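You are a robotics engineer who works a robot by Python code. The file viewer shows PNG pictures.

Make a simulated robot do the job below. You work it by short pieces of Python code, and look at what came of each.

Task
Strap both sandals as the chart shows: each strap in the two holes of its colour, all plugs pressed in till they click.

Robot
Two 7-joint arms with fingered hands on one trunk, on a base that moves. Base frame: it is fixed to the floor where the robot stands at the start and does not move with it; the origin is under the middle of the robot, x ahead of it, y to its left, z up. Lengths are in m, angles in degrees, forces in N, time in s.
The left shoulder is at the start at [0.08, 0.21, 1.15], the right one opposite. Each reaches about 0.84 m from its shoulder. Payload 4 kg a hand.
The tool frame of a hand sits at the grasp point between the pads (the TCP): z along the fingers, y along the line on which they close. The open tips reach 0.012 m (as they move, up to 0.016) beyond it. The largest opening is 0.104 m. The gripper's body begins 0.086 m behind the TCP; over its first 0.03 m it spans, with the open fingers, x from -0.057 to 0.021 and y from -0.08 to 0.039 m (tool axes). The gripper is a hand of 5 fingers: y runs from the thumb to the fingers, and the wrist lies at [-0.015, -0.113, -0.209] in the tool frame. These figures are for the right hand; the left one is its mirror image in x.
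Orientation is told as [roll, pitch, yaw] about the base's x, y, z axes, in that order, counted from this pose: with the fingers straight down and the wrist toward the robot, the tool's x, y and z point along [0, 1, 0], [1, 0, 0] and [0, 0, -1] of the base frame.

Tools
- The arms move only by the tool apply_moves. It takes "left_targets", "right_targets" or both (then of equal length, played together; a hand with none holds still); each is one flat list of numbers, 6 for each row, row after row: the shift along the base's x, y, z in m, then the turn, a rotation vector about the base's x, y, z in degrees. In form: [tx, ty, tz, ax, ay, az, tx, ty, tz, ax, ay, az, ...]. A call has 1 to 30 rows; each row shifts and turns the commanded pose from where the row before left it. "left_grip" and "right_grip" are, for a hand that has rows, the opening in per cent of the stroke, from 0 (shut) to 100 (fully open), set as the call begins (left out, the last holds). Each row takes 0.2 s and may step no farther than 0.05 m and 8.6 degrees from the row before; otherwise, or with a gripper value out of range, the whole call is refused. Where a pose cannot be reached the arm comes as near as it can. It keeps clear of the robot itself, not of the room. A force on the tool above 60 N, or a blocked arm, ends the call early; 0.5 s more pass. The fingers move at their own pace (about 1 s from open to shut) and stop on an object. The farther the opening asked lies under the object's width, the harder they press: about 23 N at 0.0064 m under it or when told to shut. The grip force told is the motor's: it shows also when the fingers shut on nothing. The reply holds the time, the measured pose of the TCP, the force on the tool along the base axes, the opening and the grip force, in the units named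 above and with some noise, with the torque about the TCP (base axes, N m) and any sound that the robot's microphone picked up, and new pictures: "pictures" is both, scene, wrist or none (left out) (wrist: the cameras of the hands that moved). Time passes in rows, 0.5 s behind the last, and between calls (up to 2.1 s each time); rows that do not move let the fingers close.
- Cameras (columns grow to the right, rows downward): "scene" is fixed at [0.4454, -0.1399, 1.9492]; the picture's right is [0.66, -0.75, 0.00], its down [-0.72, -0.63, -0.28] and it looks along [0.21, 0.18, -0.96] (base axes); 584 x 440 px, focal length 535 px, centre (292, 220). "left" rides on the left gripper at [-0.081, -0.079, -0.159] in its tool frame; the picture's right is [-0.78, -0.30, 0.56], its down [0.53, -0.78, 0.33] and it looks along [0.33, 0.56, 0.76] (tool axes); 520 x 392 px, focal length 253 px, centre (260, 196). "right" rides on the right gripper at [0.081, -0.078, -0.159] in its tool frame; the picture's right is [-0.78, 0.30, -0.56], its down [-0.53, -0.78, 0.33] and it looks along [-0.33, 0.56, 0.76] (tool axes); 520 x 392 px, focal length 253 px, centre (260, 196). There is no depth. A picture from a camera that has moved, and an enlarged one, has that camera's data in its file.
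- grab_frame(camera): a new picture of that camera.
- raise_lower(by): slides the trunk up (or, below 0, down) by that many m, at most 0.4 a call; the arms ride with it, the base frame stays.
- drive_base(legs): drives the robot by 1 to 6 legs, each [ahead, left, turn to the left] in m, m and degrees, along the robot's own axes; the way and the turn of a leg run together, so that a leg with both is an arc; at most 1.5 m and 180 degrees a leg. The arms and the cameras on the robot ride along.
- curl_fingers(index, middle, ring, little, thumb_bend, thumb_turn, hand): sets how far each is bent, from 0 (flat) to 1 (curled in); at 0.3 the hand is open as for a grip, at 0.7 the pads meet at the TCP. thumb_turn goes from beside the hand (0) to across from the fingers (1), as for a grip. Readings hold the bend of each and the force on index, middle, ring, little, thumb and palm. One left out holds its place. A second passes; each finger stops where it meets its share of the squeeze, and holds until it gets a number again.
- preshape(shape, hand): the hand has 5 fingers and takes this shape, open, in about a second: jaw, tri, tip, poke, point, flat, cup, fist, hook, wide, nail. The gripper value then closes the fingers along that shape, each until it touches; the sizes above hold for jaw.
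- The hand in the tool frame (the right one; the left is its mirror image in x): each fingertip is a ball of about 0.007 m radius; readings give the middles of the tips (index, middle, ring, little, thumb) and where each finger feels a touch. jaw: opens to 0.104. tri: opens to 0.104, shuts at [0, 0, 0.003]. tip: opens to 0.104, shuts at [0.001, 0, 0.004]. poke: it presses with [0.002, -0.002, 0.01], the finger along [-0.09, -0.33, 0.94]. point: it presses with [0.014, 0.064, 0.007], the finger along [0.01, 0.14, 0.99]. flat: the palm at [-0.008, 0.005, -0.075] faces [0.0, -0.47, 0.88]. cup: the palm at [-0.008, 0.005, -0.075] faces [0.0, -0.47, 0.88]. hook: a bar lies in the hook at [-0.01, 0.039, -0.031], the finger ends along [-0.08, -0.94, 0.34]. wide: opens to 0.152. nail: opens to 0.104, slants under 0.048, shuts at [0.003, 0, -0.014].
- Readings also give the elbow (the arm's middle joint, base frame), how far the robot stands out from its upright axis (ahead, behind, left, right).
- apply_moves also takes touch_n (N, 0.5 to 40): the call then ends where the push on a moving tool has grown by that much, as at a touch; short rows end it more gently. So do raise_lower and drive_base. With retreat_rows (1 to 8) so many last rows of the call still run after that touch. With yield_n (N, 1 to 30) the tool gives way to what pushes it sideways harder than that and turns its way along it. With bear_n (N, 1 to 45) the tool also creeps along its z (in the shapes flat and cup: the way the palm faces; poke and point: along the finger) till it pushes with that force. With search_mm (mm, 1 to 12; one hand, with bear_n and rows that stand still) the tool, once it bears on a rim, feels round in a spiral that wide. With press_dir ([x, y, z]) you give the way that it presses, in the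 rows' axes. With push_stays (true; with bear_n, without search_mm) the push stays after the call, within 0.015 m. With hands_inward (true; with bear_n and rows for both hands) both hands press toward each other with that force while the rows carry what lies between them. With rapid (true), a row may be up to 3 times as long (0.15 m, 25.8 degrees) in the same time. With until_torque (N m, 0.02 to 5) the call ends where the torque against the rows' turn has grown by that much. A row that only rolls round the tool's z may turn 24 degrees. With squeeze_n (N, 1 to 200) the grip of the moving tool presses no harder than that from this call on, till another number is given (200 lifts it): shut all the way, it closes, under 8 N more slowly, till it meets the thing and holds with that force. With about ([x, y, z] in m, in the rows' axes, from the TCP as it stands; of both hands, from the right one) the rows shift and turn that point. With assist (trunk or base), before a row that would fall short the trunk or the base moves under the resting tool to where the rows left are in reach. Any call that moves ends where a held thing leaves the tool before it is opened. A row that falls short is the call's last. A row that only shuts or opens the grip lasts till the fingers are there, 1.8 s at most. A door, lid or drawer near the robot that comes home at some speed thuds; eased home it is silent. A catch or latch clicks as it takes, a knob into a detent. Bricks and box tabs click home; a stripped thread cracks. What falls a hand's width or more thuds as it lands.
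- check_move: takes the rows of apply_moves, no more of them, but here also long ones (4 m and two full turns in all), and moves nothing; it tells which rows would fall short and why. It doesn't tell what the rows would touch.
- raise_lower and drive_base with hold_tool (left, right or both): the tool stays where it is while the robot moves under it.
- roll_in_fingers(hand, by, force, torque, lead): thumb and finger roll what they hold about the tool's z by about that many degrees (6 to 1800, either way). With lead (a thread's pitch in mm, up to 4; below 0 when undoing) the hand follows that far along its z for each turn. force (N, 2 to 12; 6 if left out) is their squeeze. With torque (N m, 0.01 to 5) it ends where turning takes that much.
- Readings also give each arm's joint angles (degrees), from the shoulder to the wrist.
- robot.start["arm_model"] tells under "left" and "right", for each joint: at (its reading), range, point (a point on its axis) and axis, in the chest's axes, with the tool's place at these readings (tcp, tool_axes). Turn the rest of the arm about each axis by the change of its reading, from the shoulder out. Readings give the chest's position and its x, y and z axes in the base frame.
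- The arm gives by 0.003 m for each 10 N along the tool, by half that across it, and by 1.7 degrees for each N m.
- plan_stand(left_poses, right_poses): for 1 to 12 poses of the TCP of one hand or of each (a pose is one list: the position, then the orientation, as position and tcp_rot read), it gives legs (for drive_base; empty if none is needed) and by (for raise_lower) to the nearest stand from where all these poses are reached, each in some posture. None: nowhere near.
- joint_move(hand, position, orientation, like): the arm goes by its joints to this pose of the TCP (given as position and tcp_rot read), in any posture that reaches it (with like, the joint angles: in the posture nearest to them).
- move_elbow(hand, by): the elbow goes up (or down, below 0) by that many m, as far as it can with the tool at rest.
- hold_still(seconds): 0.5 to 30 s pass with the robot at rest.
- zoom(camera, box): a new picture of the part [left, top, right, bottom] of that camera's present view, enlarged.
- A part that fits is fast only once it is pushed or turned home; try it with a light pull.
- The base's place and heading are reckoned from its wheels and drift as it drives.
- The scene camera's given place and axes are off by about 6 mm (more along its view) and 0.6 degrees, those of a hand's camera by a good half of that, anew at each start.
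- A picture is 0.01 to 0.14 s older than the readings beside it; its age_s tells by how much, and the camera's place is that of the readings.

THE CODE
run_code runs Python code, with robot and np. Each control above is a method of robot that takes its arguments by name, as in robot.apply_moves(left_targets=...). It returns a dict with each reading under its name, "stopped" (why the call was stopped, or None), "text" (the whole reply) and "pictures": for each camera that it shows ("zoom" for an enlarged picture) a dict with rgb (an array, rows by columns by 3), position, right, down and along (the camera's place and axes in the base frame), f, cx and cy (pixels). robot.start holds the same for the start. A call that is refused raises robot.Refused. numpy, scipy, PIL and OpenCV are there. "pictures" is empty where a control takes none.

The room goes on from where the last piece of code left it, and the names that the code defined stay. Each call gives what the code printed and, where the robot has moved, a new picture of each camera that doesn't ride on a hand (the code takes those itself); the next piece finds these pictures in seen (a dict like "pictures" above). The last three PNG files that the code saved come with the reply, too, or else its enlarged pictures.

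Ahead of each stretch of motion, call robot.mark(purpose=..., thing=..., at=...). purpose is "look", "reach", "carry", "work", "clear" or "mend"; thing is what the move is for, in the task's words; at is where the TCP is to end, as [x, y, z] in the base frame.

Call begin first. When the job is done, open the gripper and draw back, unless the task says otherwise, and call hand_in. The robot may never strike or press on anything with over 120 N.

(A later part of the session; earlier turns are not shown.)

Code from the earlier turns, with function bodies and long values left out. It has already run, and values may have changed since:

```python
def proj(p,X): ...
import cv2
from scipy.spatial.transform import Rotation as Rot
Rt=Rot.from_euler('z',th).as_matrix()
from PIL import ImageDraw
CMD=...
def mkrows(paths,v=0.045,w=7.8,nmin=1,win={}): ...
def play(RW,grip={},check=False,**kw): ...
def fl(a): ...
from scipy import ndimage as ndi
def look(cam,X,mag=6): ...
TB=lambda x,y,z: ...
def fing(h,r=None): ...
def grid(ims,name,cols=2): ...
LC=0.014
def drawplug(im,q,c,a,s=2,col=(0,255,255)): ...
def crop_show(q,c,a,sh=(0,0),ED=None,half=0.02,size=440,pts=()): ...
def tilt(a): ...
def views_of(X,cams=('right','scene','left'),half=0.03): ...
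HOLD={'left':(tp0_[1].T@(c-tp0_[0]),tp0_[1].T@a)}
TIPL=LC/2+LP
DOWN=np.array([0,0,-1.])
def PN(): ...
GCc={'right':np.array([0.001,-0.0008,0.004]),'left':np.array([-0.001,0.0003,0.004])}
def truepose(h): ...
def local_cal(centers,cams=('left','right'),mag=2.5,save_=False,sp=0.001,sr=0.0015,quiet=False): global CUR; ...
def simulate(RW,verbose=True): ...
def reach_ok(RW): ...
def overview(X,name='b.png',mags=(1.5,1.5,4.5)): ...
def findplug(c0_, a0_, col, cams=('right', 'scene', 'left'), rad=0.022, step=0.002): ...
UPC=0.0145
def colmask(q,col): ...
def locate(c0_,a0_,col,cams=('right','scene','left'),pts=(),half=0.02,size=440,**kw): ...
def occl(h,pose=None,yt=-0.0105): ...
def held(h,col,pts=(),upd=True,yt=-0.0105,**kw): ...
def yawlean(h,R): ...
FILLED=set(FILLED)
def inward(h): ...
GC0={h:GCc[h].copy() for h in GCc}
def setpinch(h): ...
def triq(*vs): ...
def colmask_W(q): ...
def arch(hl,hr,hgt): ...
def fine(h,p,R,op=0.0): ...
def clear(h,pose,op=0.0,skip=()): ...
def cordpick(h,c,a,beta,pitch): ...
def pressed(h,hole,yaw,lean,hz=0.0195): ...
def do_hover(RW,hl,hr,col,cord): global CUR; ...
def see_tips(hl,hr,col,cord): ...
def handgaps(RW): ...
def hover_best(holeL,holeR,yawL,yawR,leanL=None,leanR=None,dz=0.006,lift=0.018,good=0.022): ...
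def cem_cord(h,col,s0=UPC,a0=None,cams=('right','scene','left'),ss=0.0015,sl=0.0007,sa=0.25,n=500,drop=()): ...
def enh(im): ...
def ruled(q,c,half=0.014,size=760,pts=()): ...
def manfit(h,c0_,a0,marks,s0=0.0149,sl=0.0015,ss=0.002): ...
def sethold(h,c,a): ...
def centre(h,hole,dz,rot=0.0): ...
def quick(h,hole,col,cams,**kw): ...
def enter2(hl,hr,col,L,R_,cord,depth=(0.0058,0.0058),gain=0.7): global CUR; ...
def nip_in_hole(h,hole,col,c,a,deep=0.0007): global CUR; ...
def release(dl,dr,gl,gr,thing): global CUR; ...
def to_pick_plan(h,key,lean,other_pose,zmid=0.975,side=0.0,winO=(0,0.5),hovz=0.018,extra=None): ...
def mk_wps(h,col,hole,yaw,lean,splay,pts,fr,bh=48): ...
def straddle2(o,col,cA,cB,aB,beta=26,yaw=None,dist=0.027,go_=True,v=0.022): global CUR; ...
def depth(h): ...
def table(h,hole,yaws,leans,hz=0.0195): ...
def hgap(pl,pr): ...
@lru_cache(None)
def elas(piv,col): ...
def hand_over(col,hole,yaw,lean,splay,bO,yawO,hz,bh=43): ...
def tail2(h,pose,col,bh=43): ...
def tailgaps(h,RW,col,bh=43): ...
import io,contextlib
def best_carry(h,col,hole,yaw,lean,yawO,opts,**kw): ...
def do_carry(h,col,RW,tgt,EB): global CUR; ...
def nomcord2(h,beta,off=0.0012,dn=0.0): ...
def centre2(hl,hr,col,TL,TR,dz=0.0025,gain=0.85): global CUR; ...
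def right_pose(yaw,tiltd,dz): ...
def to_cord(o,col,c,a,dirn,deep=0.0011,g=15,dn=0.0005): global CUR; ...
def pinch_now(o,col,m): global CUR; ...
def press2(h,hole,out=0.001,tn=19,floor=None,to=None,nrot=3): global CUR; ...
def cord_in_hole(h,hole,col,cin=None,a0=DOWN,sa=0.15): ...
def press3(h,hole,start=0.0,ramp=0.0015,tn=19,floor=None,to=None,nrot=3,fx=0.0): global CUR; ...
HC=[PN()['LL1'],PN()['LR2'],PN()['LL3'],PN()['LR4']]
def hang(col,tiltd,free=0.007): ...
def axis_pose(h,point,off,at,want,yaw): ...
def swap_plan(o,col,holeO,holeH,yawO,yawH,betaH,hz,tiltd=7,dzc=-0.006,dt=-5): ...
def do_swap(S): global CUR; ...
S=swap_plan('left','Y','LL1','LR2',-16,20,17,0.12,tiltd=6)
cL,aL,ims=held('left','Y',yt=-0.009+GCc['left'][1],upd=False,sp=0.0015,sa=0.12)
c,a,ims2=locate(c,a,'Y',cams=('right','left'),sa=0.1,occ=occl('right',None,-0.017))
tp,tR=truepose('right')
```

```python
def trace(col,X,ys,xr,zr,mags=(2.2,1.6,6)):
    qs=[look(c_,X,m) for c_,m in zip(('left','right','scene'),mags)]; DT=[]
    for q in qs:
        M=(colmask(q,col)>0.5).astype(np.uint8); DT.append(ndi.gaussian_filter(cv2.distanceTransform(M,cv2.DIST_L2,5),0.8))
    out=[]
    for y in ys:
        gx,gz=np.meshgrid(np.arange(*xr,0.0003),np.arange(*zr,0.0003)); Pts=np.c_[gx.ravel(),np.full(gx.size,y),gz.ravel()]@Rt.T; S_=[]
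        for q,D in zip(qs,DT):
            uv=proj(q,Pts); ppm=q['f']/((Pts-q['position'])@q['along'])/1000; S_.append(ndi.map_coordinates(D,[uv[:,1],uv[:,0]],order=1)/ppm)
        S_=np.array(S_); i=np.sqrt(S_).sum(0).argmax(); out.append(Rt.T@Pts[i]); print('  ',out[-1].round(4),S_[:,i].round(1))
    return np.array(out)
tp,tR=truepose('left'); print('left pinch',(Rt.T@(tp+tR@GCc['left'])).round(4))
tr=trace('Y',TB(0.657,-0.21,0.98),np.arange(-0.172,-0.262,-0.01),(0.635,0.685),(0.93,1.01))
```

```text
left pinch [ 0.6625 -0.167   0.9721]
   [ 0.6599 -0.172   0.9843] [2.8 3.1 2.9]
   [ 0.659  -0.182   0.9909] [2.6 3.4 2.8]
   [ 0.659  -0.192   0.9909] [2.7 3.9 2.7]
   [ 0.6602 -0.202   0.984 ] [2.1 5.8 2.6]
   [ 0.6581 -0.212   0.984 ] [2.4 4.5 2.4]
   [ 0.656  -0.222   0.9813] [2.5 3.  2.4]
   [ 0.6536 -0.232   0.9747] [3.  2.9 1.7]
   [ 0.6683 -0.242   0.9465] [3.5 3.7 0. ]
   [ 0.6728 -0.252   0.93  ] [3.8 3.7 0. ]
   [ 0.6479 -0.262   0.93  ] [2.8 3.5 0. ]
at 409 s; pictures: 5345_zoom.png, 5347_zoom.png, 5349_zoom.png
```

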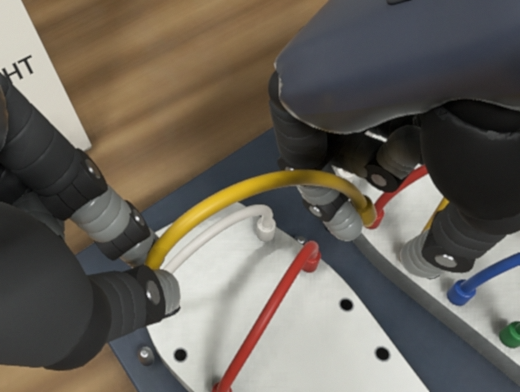

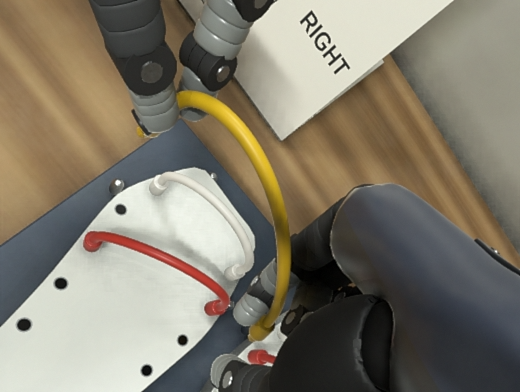

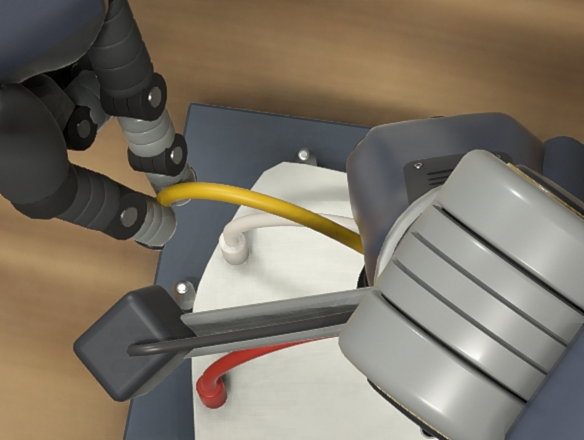

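```python
h='right'; CMD[h]=list(truepose(h)); CMD['left']=list(truepose('left')); p0,R0=CMD[h]
tgt=c-(UPC-0.001)*a+TB(0.002,0.0005,0)-R0@GC0[h]
RW=mkrows({h:[(p0+TB(0.013,0.002,0.003),R0),(tgt,R0)]},v=0.009,w=5); print((Rt.T@(tgt-p0)*1000).round(1),len(RW[h]))
g=simulate(RW); ok=reach_ok(RW)
if g>0.012 and ok:
    robot.mark(purpose='reach',thing='yellow strap just above its plug',at=fl(tgt)); play(RW); CUR={}; local_cal(HC)
    c0=findplug(c,a,'Y',cams=('right','left'),rad=0.014); c,a,ims=locate(c0,a,'Y',cams=('right','left'),sa=0.15,occ=occl(h,None,-0.017)); tp,tR=truepose(h); pin=tp+tR@GCc[h]
    print('   cord - pinch',(Rt.T@(c-UPC*a-pin)*1000).round(1),(tR.T@a).round(2)); grid(ims+[crop_show(q,c-UPC*a,None,pts=[pin,c-UPC*a]) for q in views_of(c-UPC*a,('right','left'))],'a.png',2)
```

```text
[22.2 -4.2  4.8] 4
  sim right 4 rows q [4, 102, -107, 66, 93, -58, 42] err 0.0000 margin 21 elbow [ 0.43 -0.55  1.22] gaps: table 0.171 post 0.202 shelf 0.236
  arm-arm gap min 0.020 at row 1, end 0.023
t 409.9 stopped: None {}
  right T [ 0.656  -0.2635  0.9342] err mm [ 0.3 -1.4  1.1] deg 0.1 F [ 0.  -0.5  0.1] w 0.0166 gf 0.0 elbow [ 0.43 -0.55  1.22] q [4, 102, -107, 67, 92, -59, 43]
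  | right joints allow a turn about the tool's z of: [90.0, -80.0] | stops so far: 1
   corr left 6 holes [ 0.3  1.6 -1.1] rms 0.53 | right 6 holes [-0.7  0.2 -0. ] rms 0.25
 plug [ 0.6606 -0.2661  0.9162] axisT [-0.111 -0.308 -0.945] tilt from down 19.1 score 35
   cord - pinch [8.2 0.3 0.4] [-0.29 -0.    0.96]
at 410 s; pictures: scene, a.png
```

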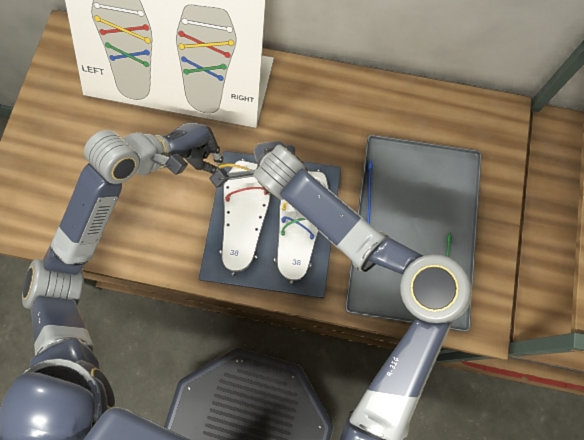

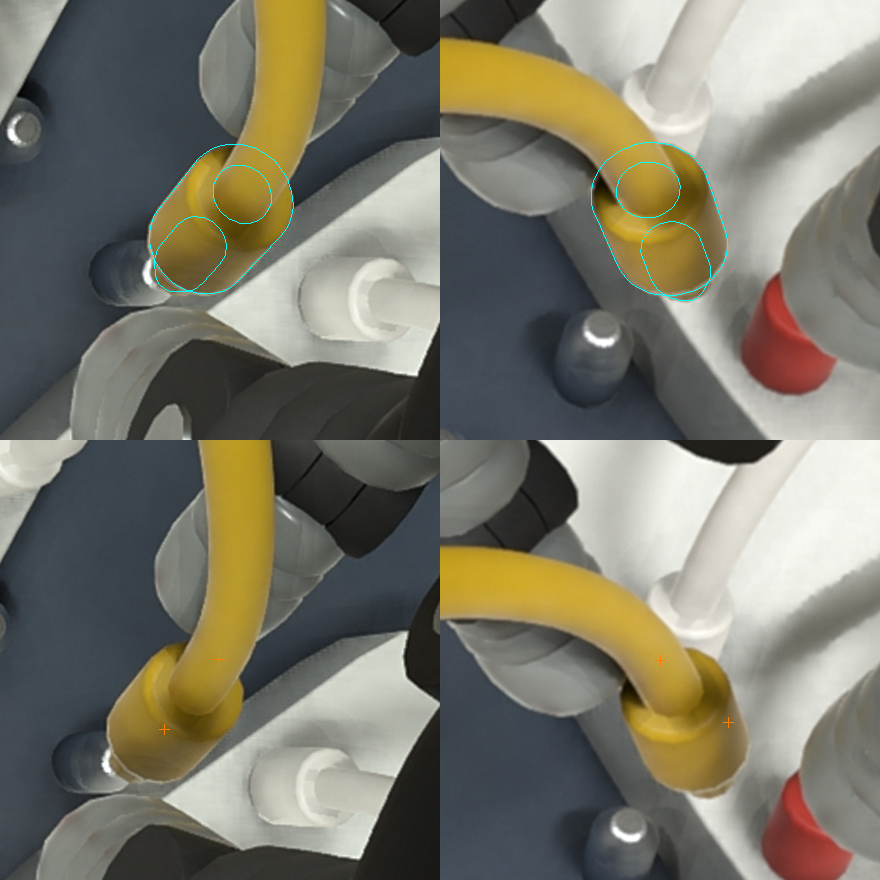

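```python
def cordcheck(h,col,c,a,cams=('right','left'),name='a.png'):
    c,a,ims=locate(c,a,col,cams=cams,sp=0.0025,sa=0.1,occ=occl(h,None,-0.017)); tp,tR=truepose(h); pin=tp+tR@GCc[h]; e=c-UPC*a-pin
    at=tR.T@a; s=-1 if h=='right' else 1; b=np.arctan2(abs(at[0]),at[2]); pe=np.array([-s*np.cos(b),0,np.sin(b)]); et=tR.T@e
    print('   cord - pinch: along %.1f toward tips %.1f side %.1f beta %.0f'%(et@at*1000,et@pe*1000,et[1]*1000,np.degrees(b)),at.round(2))
    grid(ims+[crop_show(q,c-UPC*a,None,pts=[pin,c-UPC*a]) for q in views_of(c-UPC*a,cams)],name,len(ims)); return c,a,(et@at,et@pe,et[1]),tR@pe
m=tR[:,1]*0.004-inward(h)*0.0019+a*0.0012
play({h:np.array([np.r_[m,0,0,0]])}); CUR={}; local_cal(HC)
c,a,ee,pe=cordcheck(h,'Y',c+tR[:,1]*0.001,a)
if -0.0016<ee[1]<0.0004 and -0.003<ee[0]<0.0005:
    play({h:np.zeros((3,6))},{h:0},squeeze_n=6); CUR={}; fing(h); local_cal(HC,quiet=True); setpinch(h)
    tp,tR=truepose(h); pin=tp+tR@GCc[h]; grid([crop_show(q,pin,None,pts=[pin],size=480,half=0.02) for q in views_of(pin,('right','left'))],'b.png',2)
```

```text
t 411.0 stopped: None {}
  right T [ 0.6594 -0.2632  0.9318] err mm [-0.5 -0.   0.6] deg 0.1 F [ 0.2 -0.2 -0.7] w 0.0166 gf 0.1 elbow [ 0.43 -0.55  1.22] q [4, 102, -107, 66, 92, -59, 42]
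  | right joints allow a turn about the tool's z of: [80.0, -80.0] | stops so far: 1
   corr left 6 holes [ 0.2  1.7 -1. ] rms 0.53 | right 6 holes [-0.3 -1.3  0.6] rms 0.36
 plug [ 0.6621 -0.266   0.9165] axisT [-0.108 -0.308 -0.945] tilt from down 19.1 score 34
   cord - pinch: along -3.8 toward tips -2.3 side 5.5 beta 17 [-0.29 -0.    0.96]
at 411 s; pictures: scene, a.png
```

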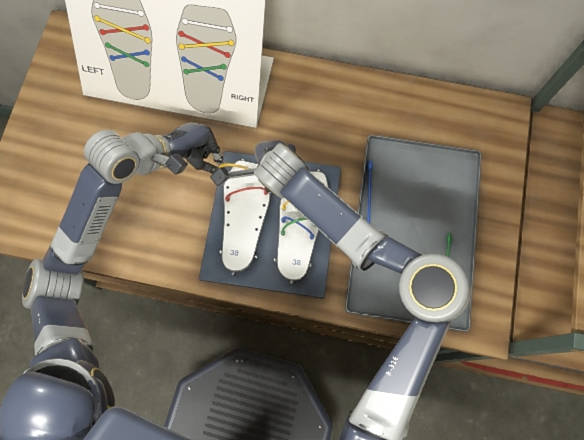

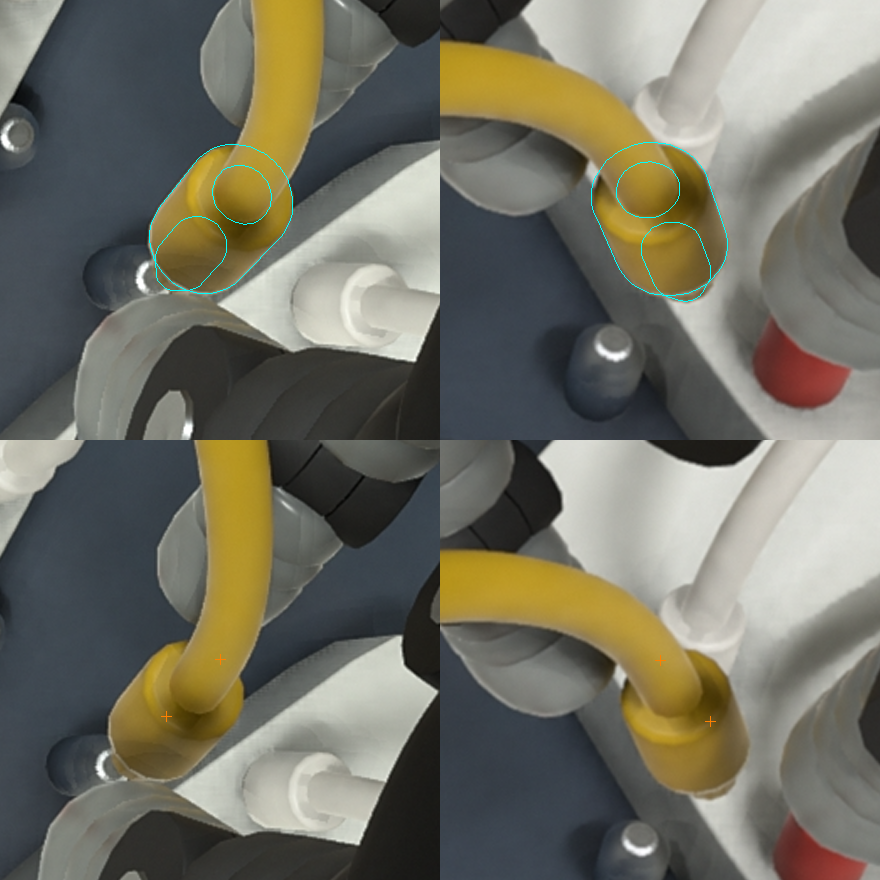

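```python
def centre_and_pinch(h,col,c,a,ee,pe,low=0.0012,deep=0.0005,cams=('right','left')):
    global CUR
    tp,tR=truepose(h); m=a*(ee[0]+low)+pe*(ee[1]+deep)+tR[:,1]*ee[2]*0.85
    if abs(ee[1]+deep)>0.0008 or abs(ee[0]+low)>0.0016 or abs(ee[2])>0.003:
        play({h:np.array([np.r_[m,0,0,0]])}); CUR={}; local_cal(HC); c,a,ee,pe=cordcheck(h,col,c,a,cams)
    if -0.0017<ee[1]<0.0005 and -0.0032<ee[0]<0.0008:
        play({h:np.zeros((3,6))},{h:0},squeeze_n=6); CUR={}; fing(h); local_cal(HC,quiet=True); setpinch(h)
        tp,tR=truepose(h); pin=tp+tR@GCc[h]; V=views_of(pin,('right','left')); grid([crop_show(q,pin,None,pts=[pin],size=480,half=0.02) for q in V],'b.png',2); print('   CLOSED')
    return c,a,ee,pe
c,a,ee,pe=centre_and_pinch(h,'Y',c,a,ee,pe)
```

```text
t 411.7 stopped: None {}
  right T [ 0.6635 -0.2619  0.9325] err mm [-1.6  0.8 -0.7] deg 0.1 F [ 0.5  0.2 -0.7] w 0.0166 gf 0.1 elbow [ 0.43 -0.54  1.22] q [3, 102, -108, 65, 93, -58, 41]
  | right joints allow a turn about the tool's z of: [80.0, -80.0] | stops so far: 1
   corr left 6 holes [ 0.3  1.7 -1. ] rms 0.52 | right 6 holes [ 0.3 -0.7  0.4] rms 0.32
 plug [ 0.6646 -0.2663  0.9158] axisT [-0.093 -0.318 -0.943] tilt from down 19.4 score 31
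   cord - pinch: along -1.6 toward tips -1.2 side 3.3 beta 18 [-0.31  0.01  0.95]
t 413.2 stopped: None {}
  right T [ 0.6636 -0.2619  0.9327] err mm [-1.5  0.8 -0.5] deg 0.1 F [ 0.4 -0.1 -0.4] w 0.0 gf 5.9 elbow [ 0.43 -0.55  1.22] q [3, 102, -108, 65, 93, -58, 41]
  | right joints allow a turn about the tool's z of: [80.0, -80.0] | stops so far: 1
   idx [2.4 6.2 5.7] thumb [-0.1 -8.9  4.1] forces [0.1, 0.0, 0.0, 0.0, 0.1, 0.1] []
   pinch y right -1.3
   CLOSED
at 413 s; pictures: scene, a.png, b.png
```

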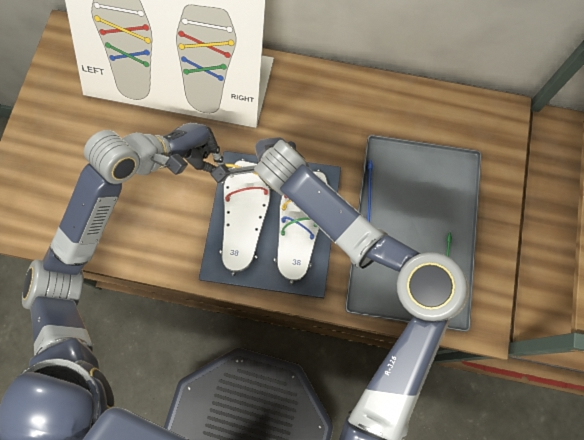

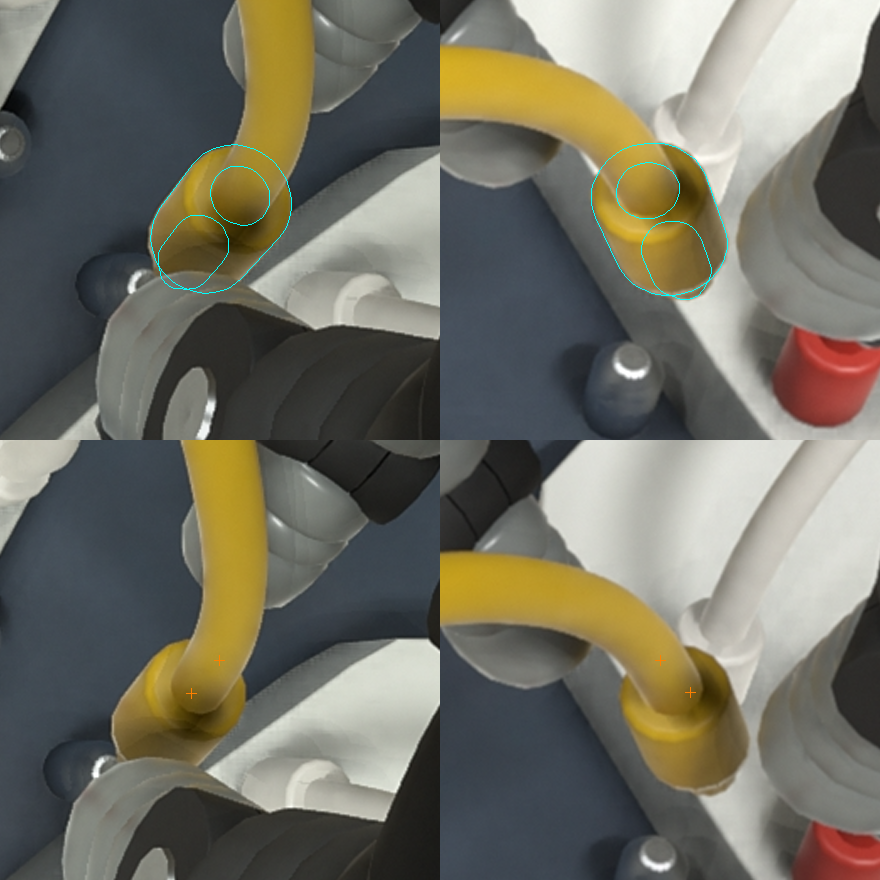

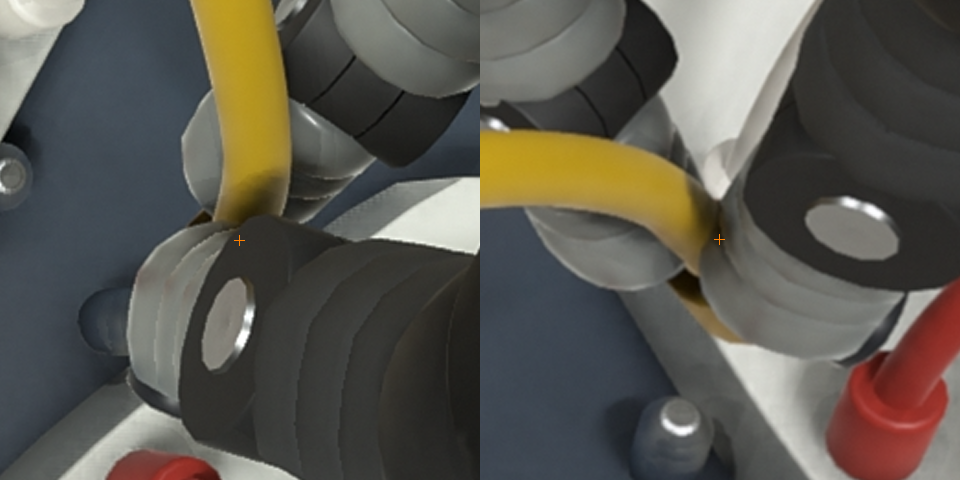

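```python
nomcord2('left',38,0.0003,0.002); nomcord2('right',18,0.0,0.001)
RW,g,ok=hover_best('LL1','LR2',2,9,None,None,dz=0.007,lift=0.016); print(g,ok)
if g>0.018 and ok: TL,TR=do_hover(RW,'LL1','LR2','Y','both')
```

```text
timing (0.5, 0.5, 0, 0) gap 0.025 L [ 2. 38. -0.] R [ 9. 18.  0.]
   left plug tips [[0.664, -0.162, 0.935], [0.663, -0.165, 0.908], [0.661, -0.168, 0.879], [0.661, -0.168, 0.859]] arch gap (np.float64(10.4), 'LR', 'thumb')
   right plug tips [[0.657, -0.271, 0.897], [0.646, -0.264, 0.887], [0.634, -0.255, 0.877], [0.632, -0.254, 0.859]] arch gap (np.float64(4.0), 'LR', 'index')
  sim left 7 rows q [50, 34, -52, 98, 45, -69, 34] err 0.0000 margin 34 elbow [0.3  0.06 0.9 ] gaps: table 0.050 post 0.652 shelf 0.627
  sim right 7 rows q [15, 98, -113, 86, 68, -36, 78] err 0.0000 margin 23 elbow [ 0.41 -0.6   1.2 ] gaps: table 0.138 post 0.145 shelf 0.180
  arm-arm gap min 0.025 at row 0, end 0.055
0.024683142151992018 True
t 416.0 stopped: None {}
  left T [ 0.6607 -0.167   0.8949] err mm [ 0.4 -2.1  0.2] deg 0.4 F [-0.4 -0.4  0.1] w 0.0002 gf 5.7 elbow [0.29 0.06 0.89] q [51, 34, -52, 99, 46, -69, 34]
  right T [ 0.6339 -0.2561  0.8956] err mm [-0.1 -0.   1. ] deg 0.3 F [-0.6 -0.5  0.2] w 0.0 gf 6.2 elbow [ 0.41 -0.61  1.2 ] q [15, 98, -112, 86, 67, -37, 78]
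  | left joints allow a turn about the tool's z of: [180.0, -150.0] | right joints allow a turn about the tool's z of: [120.0, -20.0] | stops so far: 1
   idx [-1.2  4.2  4.1] thumb [ -0.7 -10.1   3.4] forces [0.0, 0.0, 0.1, 0.0, 0.0, 0.0] []
   idx [2.4 6.2 5.7] thumb [-0.1 -8.9  4.1] forces [0.0, 0.1, 0.1, 0.0, 0.1, 0.0] []
   soles {'L': [0.9, -1.6, np.float64(-0.68), 3], 'R': [-0.8, -0.4, np.float64(-0.22), 0]}
   corr left 5 holes [0.  0.8 0.7] rms 0.32 | right 4 holes [-0.9 -0.6  1.6] rms 0.58
 plug [ 0.6606 -0.1664  0.8763] axisT [ 0.123 -0.119 -0.985] tilt from down 9.8 score -14
   in tool [11.1  0.2 15.5] [0.513 0.114 0.851] beta 31
   tip - hole LL1 [1.3 0.1 7.9]
 plug [ 0.635  -0.2553  0.8786] axisT [ 0.124 -0.125 -0.984] tilt from down 10.2 score -4
   in tool [-5.3  0.9 16.6] [-0.434  0.103  0.895] beta 26
   tip - hole LR2 [ 4.6 -3.2 10.3]
at 416 s; pictures: scene, a.png, b.png
```

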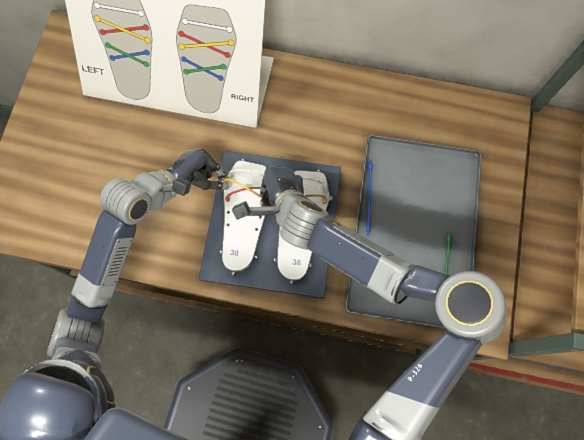

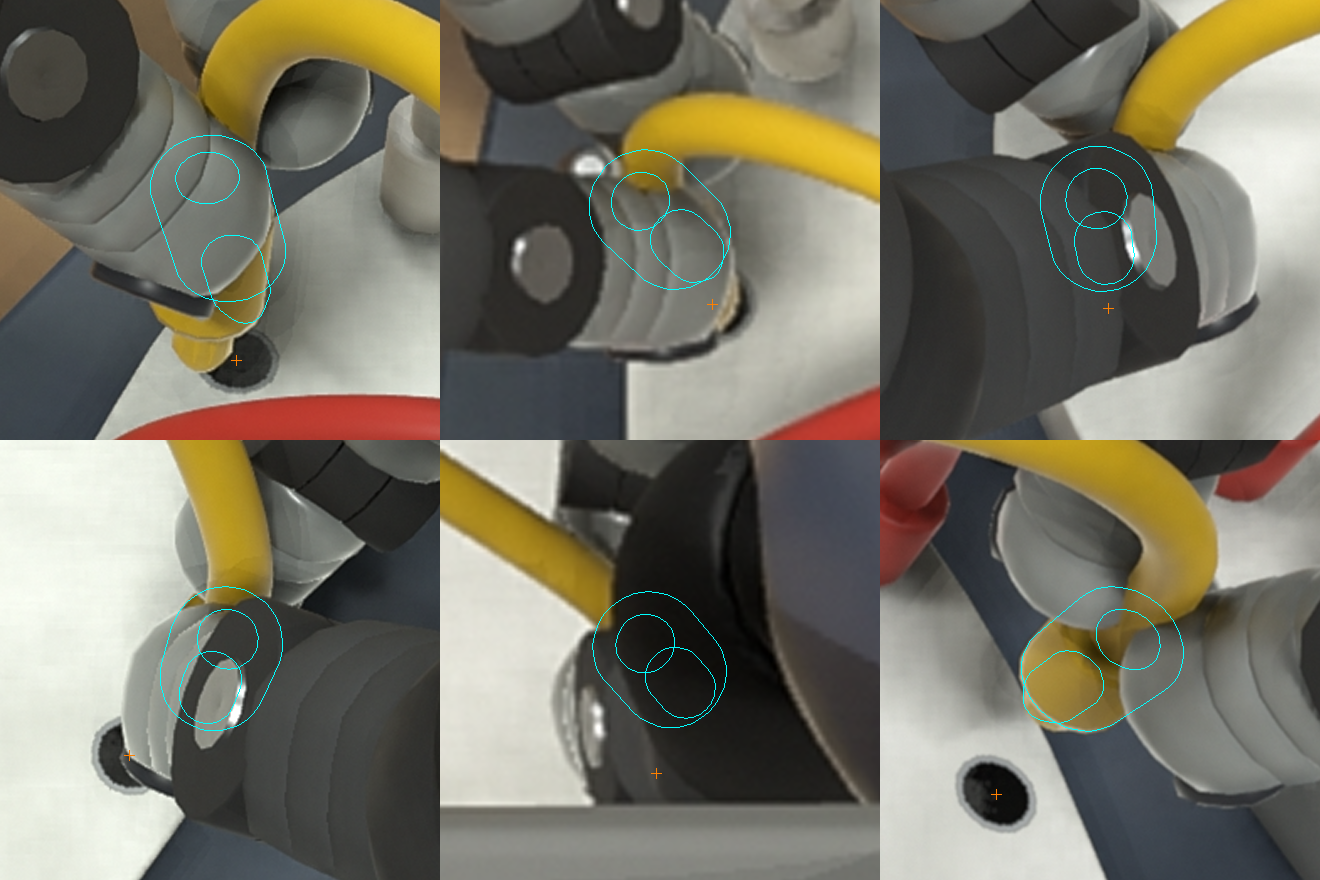

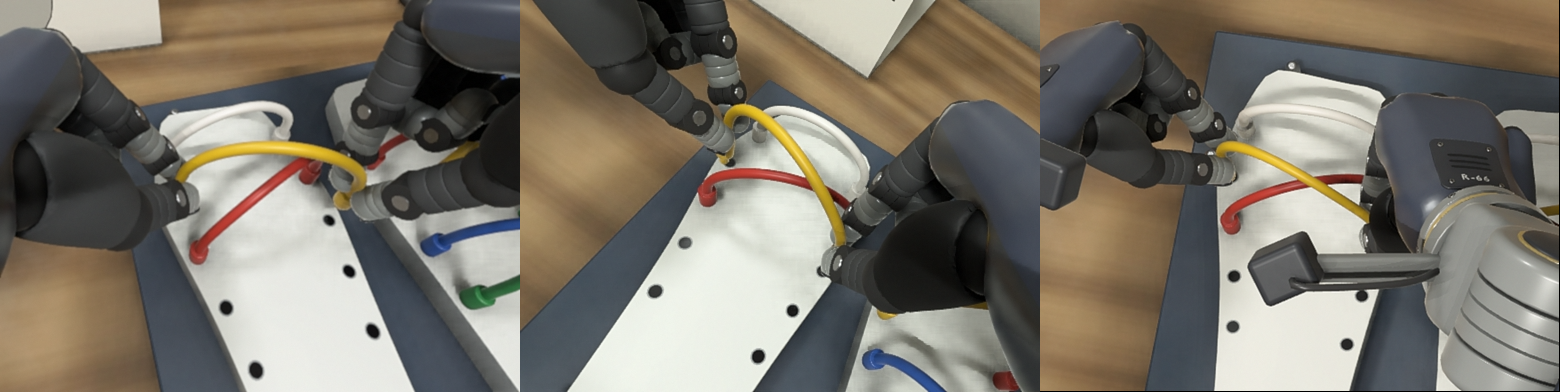

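```python
Hl,Hr=PN()['LL1'],PN()['LR2']; setpinch('left'); setpinch('right'); PIN={}; RU={}
for h_ in ('left','right'):
    tp,tR=truepose(h_); PIN[h_]=tp+tR@GCc[h_]; c0_=PIN[h_]+(0,0,-0.018); RU[h_]={q['cam']:ruled(q,c0_,half=0.016,size=600) for q in views_of(c0_)}
print((Rt.T@(PIN['left']-Hl)*1000).round(1),(Rt.T@(PIN['right']-Hr)*1000).round(1))
grid([RU['left']['right'][0],RU['left']['scene'][0],RU['right']['left'][0],RU['right']['right'][0]],'a.png',2)
```

```text
pinch y left -1.7
   pinch y right -1.3
[-2.7 -0.4 40.6] [ 0.1  0.7 40.2]
at 416 s; pictures: a.png
```

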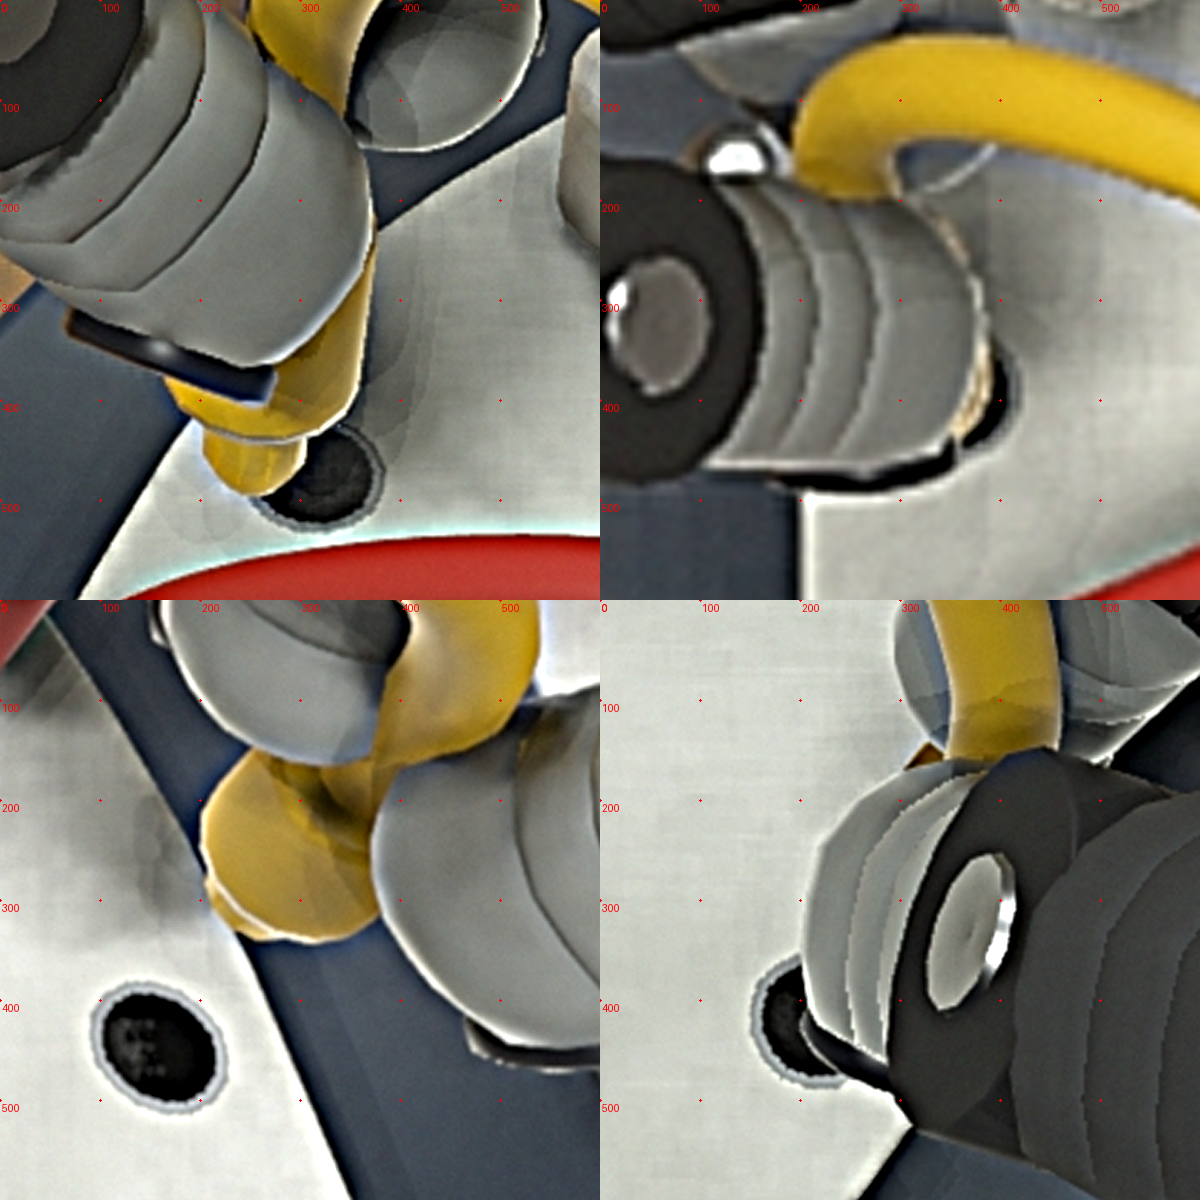

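```python
mL=[(RU['left']['right'][1],{'collar':[(377,225),(370,290),(362,370),(345,415),(305,437),(255,441),(205,432),(178,408),(165,380)],'pin':[(204,450),(215,478),(255,494),(292,478),(306,450)]}),
    (RU['left']['scene'][1],{'collar':[(345,225),(378,285),(393,360),(385,410),(362,435)]})]
cL,aL=manfit('left',PIN['left']+(0,0,-0.018),DOWN,mL,s0=0.017,sl=0.001,ss=0.003); print((Rt.T@(cL+TIPL*aL-Hl)*1000).round(1),'pinch above collar %.1f'%(((cL-PIN['left'])@aL-LC/2)*1000))
mR=[(RU['right']['left'][1],{'collar':[(250,152),(218,185),(202,225),(206,265),(235,308),(275,335),(315,341),(355,332),(378,315)],'pin':[(206,285),(218,315),(250,337),(275,339)]}),
    (RU['right']['right'][1],{'collar':[(306,168),(322,153),(338,143)]})]
cR,aR=manfit('right',PIN['right']+(0,0,-0.015),DOWN,mR,s0=0.0145,sl=0.001,ss=0.002); print((Rt.T@(cR+TIPL*aR-Hr)*1000).round(1),'pinch above collar %.1f'%(((cR-PIN['right'])@aR-LC/2)*1000))
ims=[]
for h_,c_,a_,H_,cams in (('left',cL,aL,Hl,('right','scene')),('right',cR,aR,Hr,('left','right'))):
    V={q['cam']:q for q in views_of(c_,cams)}; ims+=[crop_show(V[k],c_,a_,pts=[H_,PIN[h_]],size=520,half=0.018) for k in cams]
grid(ims,'a.png',2)
```

```text
left [ 0.6555 -0.1692  0.8791] axisT [-0.088 -0.012 -0.996] tilt from down 5.1 beta 38 res [-0.5 -0.6  0.1  0.3 -0.6 -1.1  0.8  0.7  0.1  0.1  0.7 -1.3  0.8  0.
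 -0.7  1.5  0.7  0.6 -0.2 -1.   1.5  1.1 -0.2] tip sd mm [0.4 0.3 0.8]
[-7.3 -0.9 10.6] pinch above collar 7.0
   right [ 0.6353 -0.2555  0.8779] axisT [ 0.073 -0.129 -0.989] tilt from down 8.5 beta 26 res [ 0.3  0.4 -0.2 -0.1 -0.3  0.  -0.5 -0.4 -0.3  0.6 -0.9  0.6  1.1  0.4
 -0.1 -0.5  0.2 -1.5 -0.8 -0.1] tip sd mm [0.2 0.4 0.5]
[ 4.1 -3.5  9.4] pinch above collar 8.0
at 416 s; pictures: a.png
```

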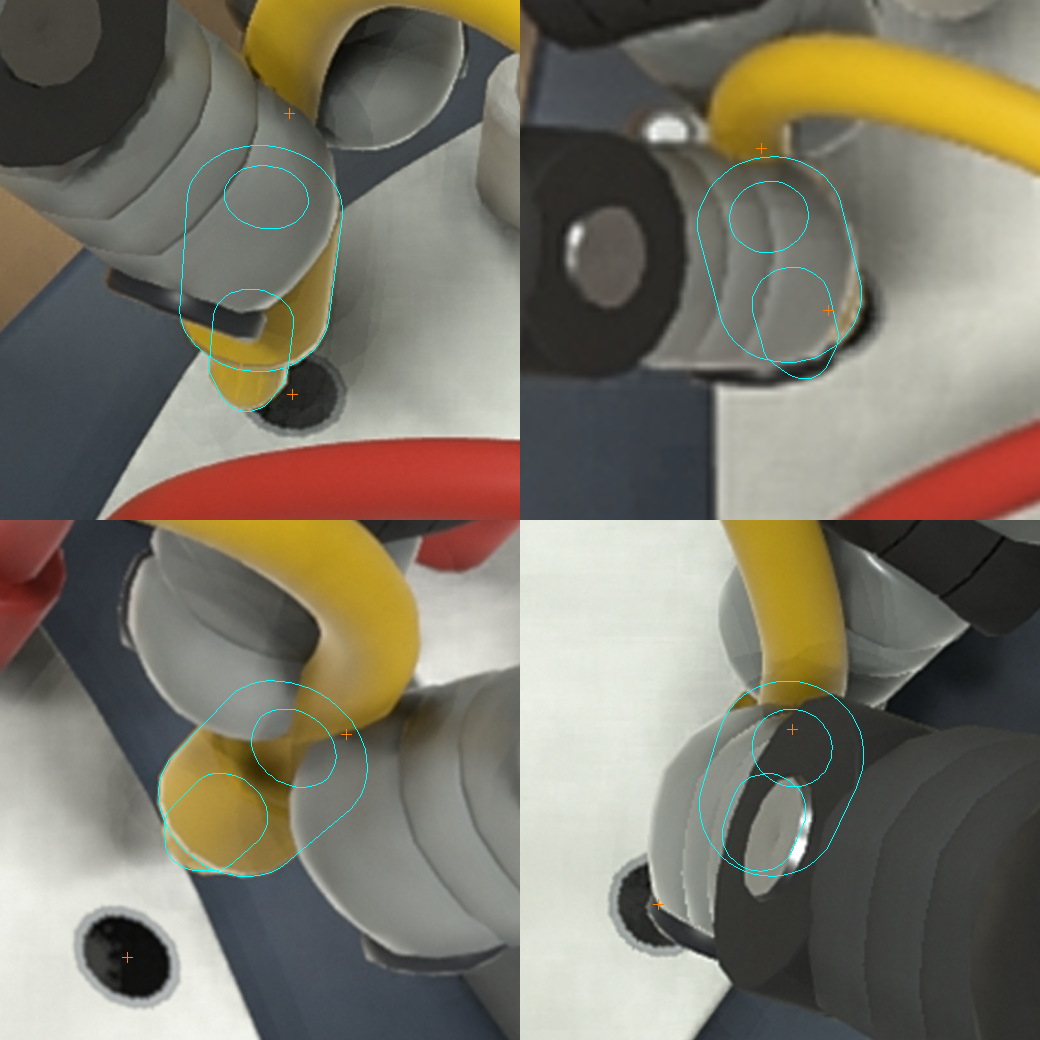

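```python
sethold('left',cL,aL); sethold('right',cR,aR)
for yaw in (8,14,20,26): print(yaw,clear('right',pressed('right','LR2',yaw,25))[0])
def centre3(hl,hr,yawL,yawR,rot=(0.8,0.9),dz=0.003):
    RW={}
    for h,hole,yaw,ro in (('left',hl,yawL,rot[0]),('right',hr,yawR,rot[1])):
        tp,tR=truepose(h); c_,a_=HOLD[h]; a=tR@a_; want=a*(1-ro)+DOWN*ro; want/=np.linalg.norm(want)
        p,R=axis_pose(h,PN()[hole]+(0,0,dz),c_+TIPL*a_,a_,want,yaw); d=p-tp; rv=np.degrees(Rot.from_matrix(R@tR.T).as_rotvec())
        RW[h]=np.array([np.r_[d[:2]*0.55,d[2]*0.4,rv*0.55],np.r_[d[:2]*0.45,d[2]*0.6,rv*0.45]]); print('  ',h,(Rt.T@d*1000).round(1),np.round(yawlean(h,R)))
    return RW
def look_tips(hl,hr,camsL=('right','scene'),camsR=('left','right')):
    global RU,PIN
    ims=[];ims2=[]; PIN={}; RU={}; out=[]
    for h_,H_,cams in (('left',PN()[hl],camsL),('right',PN()[hr],camsR)):
        tp,tR=truepose(h_); PIN[h_]=tp+tR@GCc[h_]; c_=tp+tR@HOLD[h_][0]; a_=tR@HOLD[h_][1]; out.append((c_,a_))
        print('  ',h_,'predicted tip',(Rt.T@(c_+TIPL*a_-H_)*1000).round(1),'pinch',(Rt.T@(PIN[h_]-H_)*1000).round(1))
        V={q['cam']:q for q in views_of(c_,cams)}; RU[h_]={k:ruled(V[k],c_,half=0.016,size=600) for k in V}
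        for k in V:
            im,q2=RU[h_][k]; im=im.copy(); drawplug(im,q2,c_,a_,1); d=ImageDraw.Draw(im); x,y=proj(q2,H_); d.line([(x-6,y),(x+6,y)],fill=(255,128,0)); d.line([(x,y-6),(x,y+6)],fill=(255,128,0)); ims.append(im)
    grid(ims,'a.png',2); return out
RW=centre3('LL1','LR2',2,14); play(RW); CUR={}; FILLED.update(('LL1','LR2')); HC=[PN()['LL3'],PN()['LR4']]; local_cal(HC); (cL,aL),(cR,aR)=look_tips('LL1','LR2')
```

```text
8 [(np.float64(-7.0), 'RY', 'little'), (np.float64(-6.8), 'RR', 'little')]
14 [(np.float64(-4.4), 'RR', 'little'), (np.float64(-2.4), 'RY', 'little')]
20 [(np.float64(-4.2), 'LR', 'index'), (np.float64(-3.0), 'RR', 'little')]
26 [(np.float64(-5.8), 'LR', 'index'), (np.float64(-1.3), 'RR', 'little')]
   left [ 4.9  0.6 -7.2] [-1. 38. -5.]
   right [-1.6 -0.5 -6.3] [13. 25.  3.]
t 416.9 stopped: None {}
  left T [ 0.6643 -0.1656  0.8903] err mm [-1.  -1.2  2.8] deg 0.2 F [ 0.8 -0.3  0.6] w 0.0002 gf 6.0 elbow [0.28 0.05 0.89] q [52, 30, -53, 100, 43, -65, 31]
  right T [ 0.6333 -0.2569  0.8897] err mm [ 0.9 -0.2  1.4] deg 0.4 F [0.1 0.4 1. ] w 0.0 gf 6.0 elbow [ 0.4  -0.63  1.18] q [19, 94, -110, 82, 84, -30, 58]
  | left joints allow a turn about the tool's z of: [180.0, -150.0] | right joints allow a turn about the tool's z of: [120.0, -10.0] | stops so far: 1
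   corr left 3 holes [-1.   0.4  0.1] rms 0.32 | right 4 holes [-0.5  0.1  0.3] rms 0.26
   left predicted tip [-0.9  0.5  3.1] pinch [ 1.6  0.6 33.3]
   right predicted tip [ 0.6 -0.6  2.8] pinch [-1.4 -0.4 34.1]
at 417 s; pictures: scene, a.png
```

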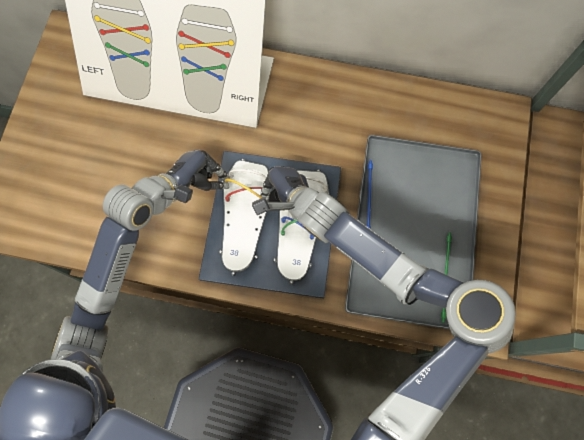

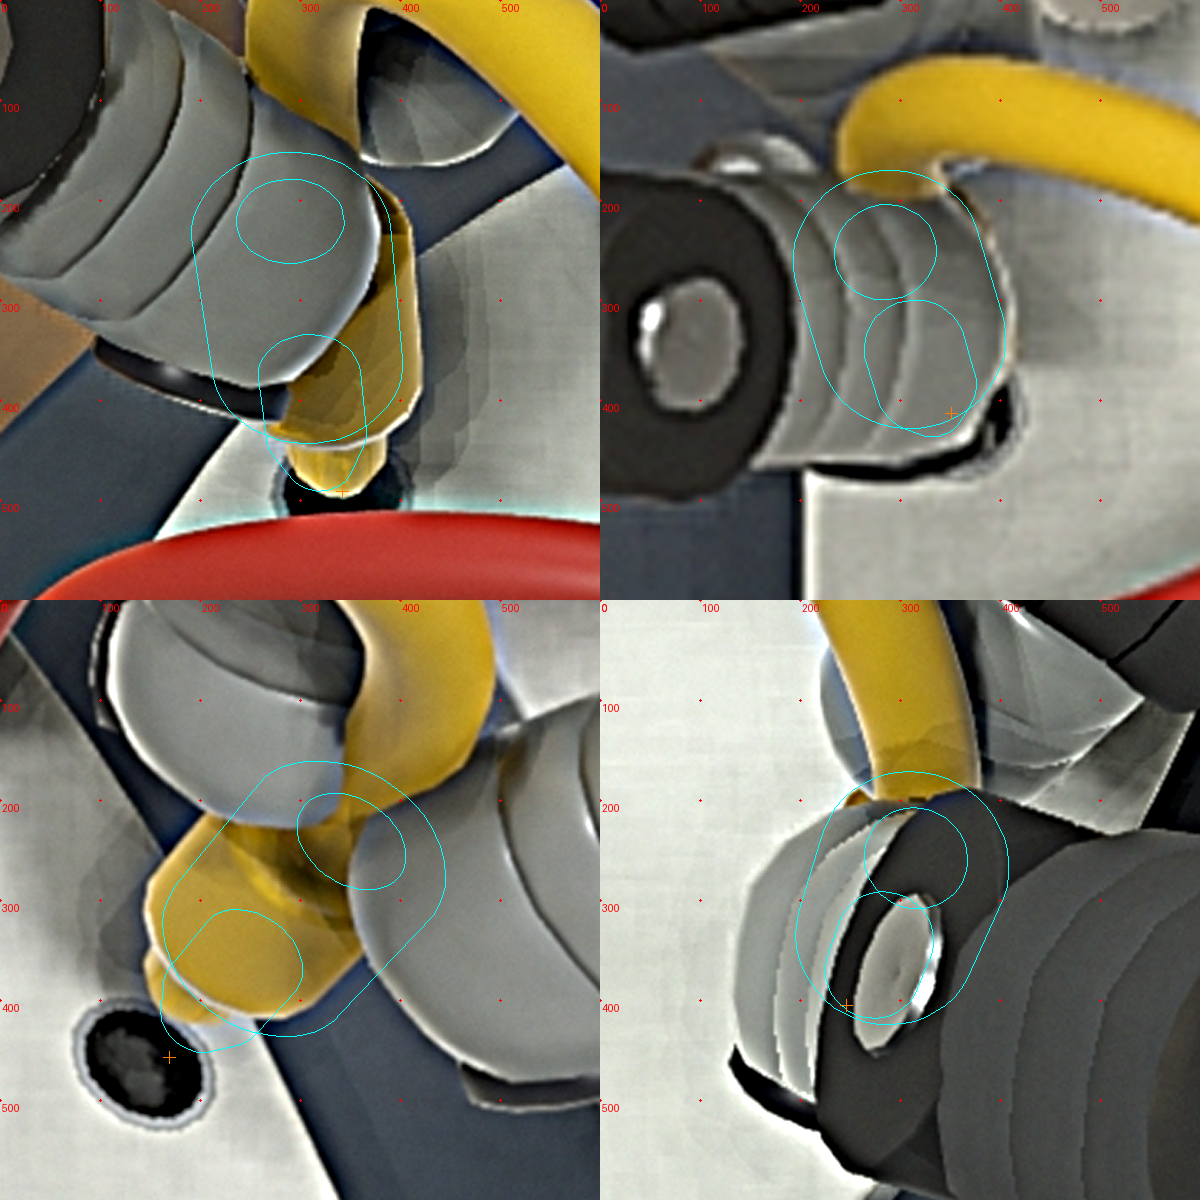

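```python
def pin_cam(q,X,uv):
    # shift a cropped camera sideways so that X projects to uv
    q=dict(q); p=proj(q,X); z=(X-q['position'])@q['along']; d=(np.array(uv)-p)*z/q['f']; q['position']=np.array(q['position'])-d[0]*np.array(q['right'])-d[1]*np.array(q['down']); return q
qL=pin_cam(RU['right']['left'][1],Hr,(143,461)); qR=pin_cam(RU['left']['right'][1],Hl,(342,492))
mR=[(qL,{'collar':[(220,213),(185,243),(152,280),(146,318),(165,365),(205,400),(255,417),(292,415),(330,392),(358,358)],'pin':[(146,362),(152,392),(178,416),(208,423)]}),(RU['right']['right'][1],{'collar':[(246,203),(256,194),(268,189)]})]
cR,aR=manfit('right',cR,aR,mR,s0=0.015,sl=0.001,ss=0.0012); print((Rt.T@(cR+TIPL*aR-Hr)*1000).round(1),'pinch above collar %.1f'%(((cR-PIN['right'])@aR-LC/2)*1000))
mL=[(qR,{'collar':[(372,178),(398,200),(412,235),(418,310),(422,380),(405,422),(370,443),(325,448),(275,440)],'pin':[(290,455),(303,485),(338,497),(375,480),(386,450)]}),(RU['left']['scene'][1],{'collar':[(345,180),(390,232),(412,300),(415,355)]})]
cL,aL=manfit('left',cL,aL,mL,s0=0.014,sl=0.001,ss=0.0012); print((Rt.T@(cL+TIPL*aL-Hl)*1000).round(1),'pinch above collar %.1f'%(((cL-PIN['left'])@aL-LC/2)*1000))
```

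```text
right [ 0.6332 -0.2553  0.872 ] axisT [ 0.088 -0.061 -0.994] tilt from down 6.2 beta 30 res [-1.5 -0.4  0.2  0.4  0.2 -0.5 -0.6 -0.3  0.3 -1.7  0.7 -0.6 -0.4  1.3
  0.4  0.3 -0.5 -0.4 -0.6 -0.6 -0.1] tip sd mm [0.2 0.3 0.3]
[ 2.2 -2.2  3.5] pinch above collar 7.5
   left [ 0.6618 -0.1682  0.8698] axisT [-0.027 -0.014 -1.   ] tilt from down 1.8 beta 37 res [ 0.2  0.6  0.7  0.4  0.1  1.   0.1 -0.9  0.5 -0.3  1.4 -1.   0.6  0.1
 -1.7 -0.5 -0.4 -0.3  1.5  0.4  0.5 -0. ] tip sd mm [0.3 0.3 0.5]
[0.1 0.  1.2] pinch above collar 8.8
at 417 s; pictures: none, as the robot has not moved
```

```python
sethold('left',cL,aL); sethold('right',cR,aR)
enter2('LL1','LR2','Y',(aL,TB(0,0,0.002)),(aR,(cR+TIPL*aR-Hr)*(1.25,1.25,1)),'both',depth=(0.0052,0.0056))
```

```text
t 418.4 stopped: None {}
  left T [ 0.6633 -0.1669  0.884 ] err mm [-1.3 -2.2  3.7] deg 0.4 F [ 0.5 -0.2  3.7] w 0.0002 gf 6.1 elbow [0.28 0.05 0.89] q [52, 29, -53, 100, 43, -64, 30]
  right T [ 0.6308 -0.2569  0.8816] err mm [-1.6 -0.8  2.4] deg 0.4 F [ 0.2 -0.5  2.8] w 0.0 gf 5.7 elbow [ 0.4  -0.62  1.17] q [19, 93, -111, 82, 83, -29, 59]
  | left joints allow a turn about the tool's z of: [180.0, -150.0] | right joints allow a turn about the tool's z of: [120.0, -10.0] | stops so far: 1
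   corr left 4 holes [0.1 0.  0.7] rms 0.23 | right 4 holes [ 0.  -0.2  0.7] rms 0.34
   idx [-1.2  4.2  4.1] thumb [ -0.7 -10.1   3.4] forces [0.0, 0.0, 0.1, 0.0, 0.1, 0.0] []
   idx [2.4 6.2 5.7] thumb [-0.2 -7.9  4. ] forces [0.3, 0.0, 0.0, 0.0, 0.1, 0.0] [('right_touch', [[-0.0016, 0.0042, 0.0105], None, None, None, None])]
   left pinch-hole [ 0.8 -0.5 27.9] rigid tip [-0.6 -1.2 -4.1]
   right pinch-hole [-2.8  0.5 26.1] rigid tip [ 0.9 -1.2 -4.5]
at 418 s; pictures: scene, a.png
```

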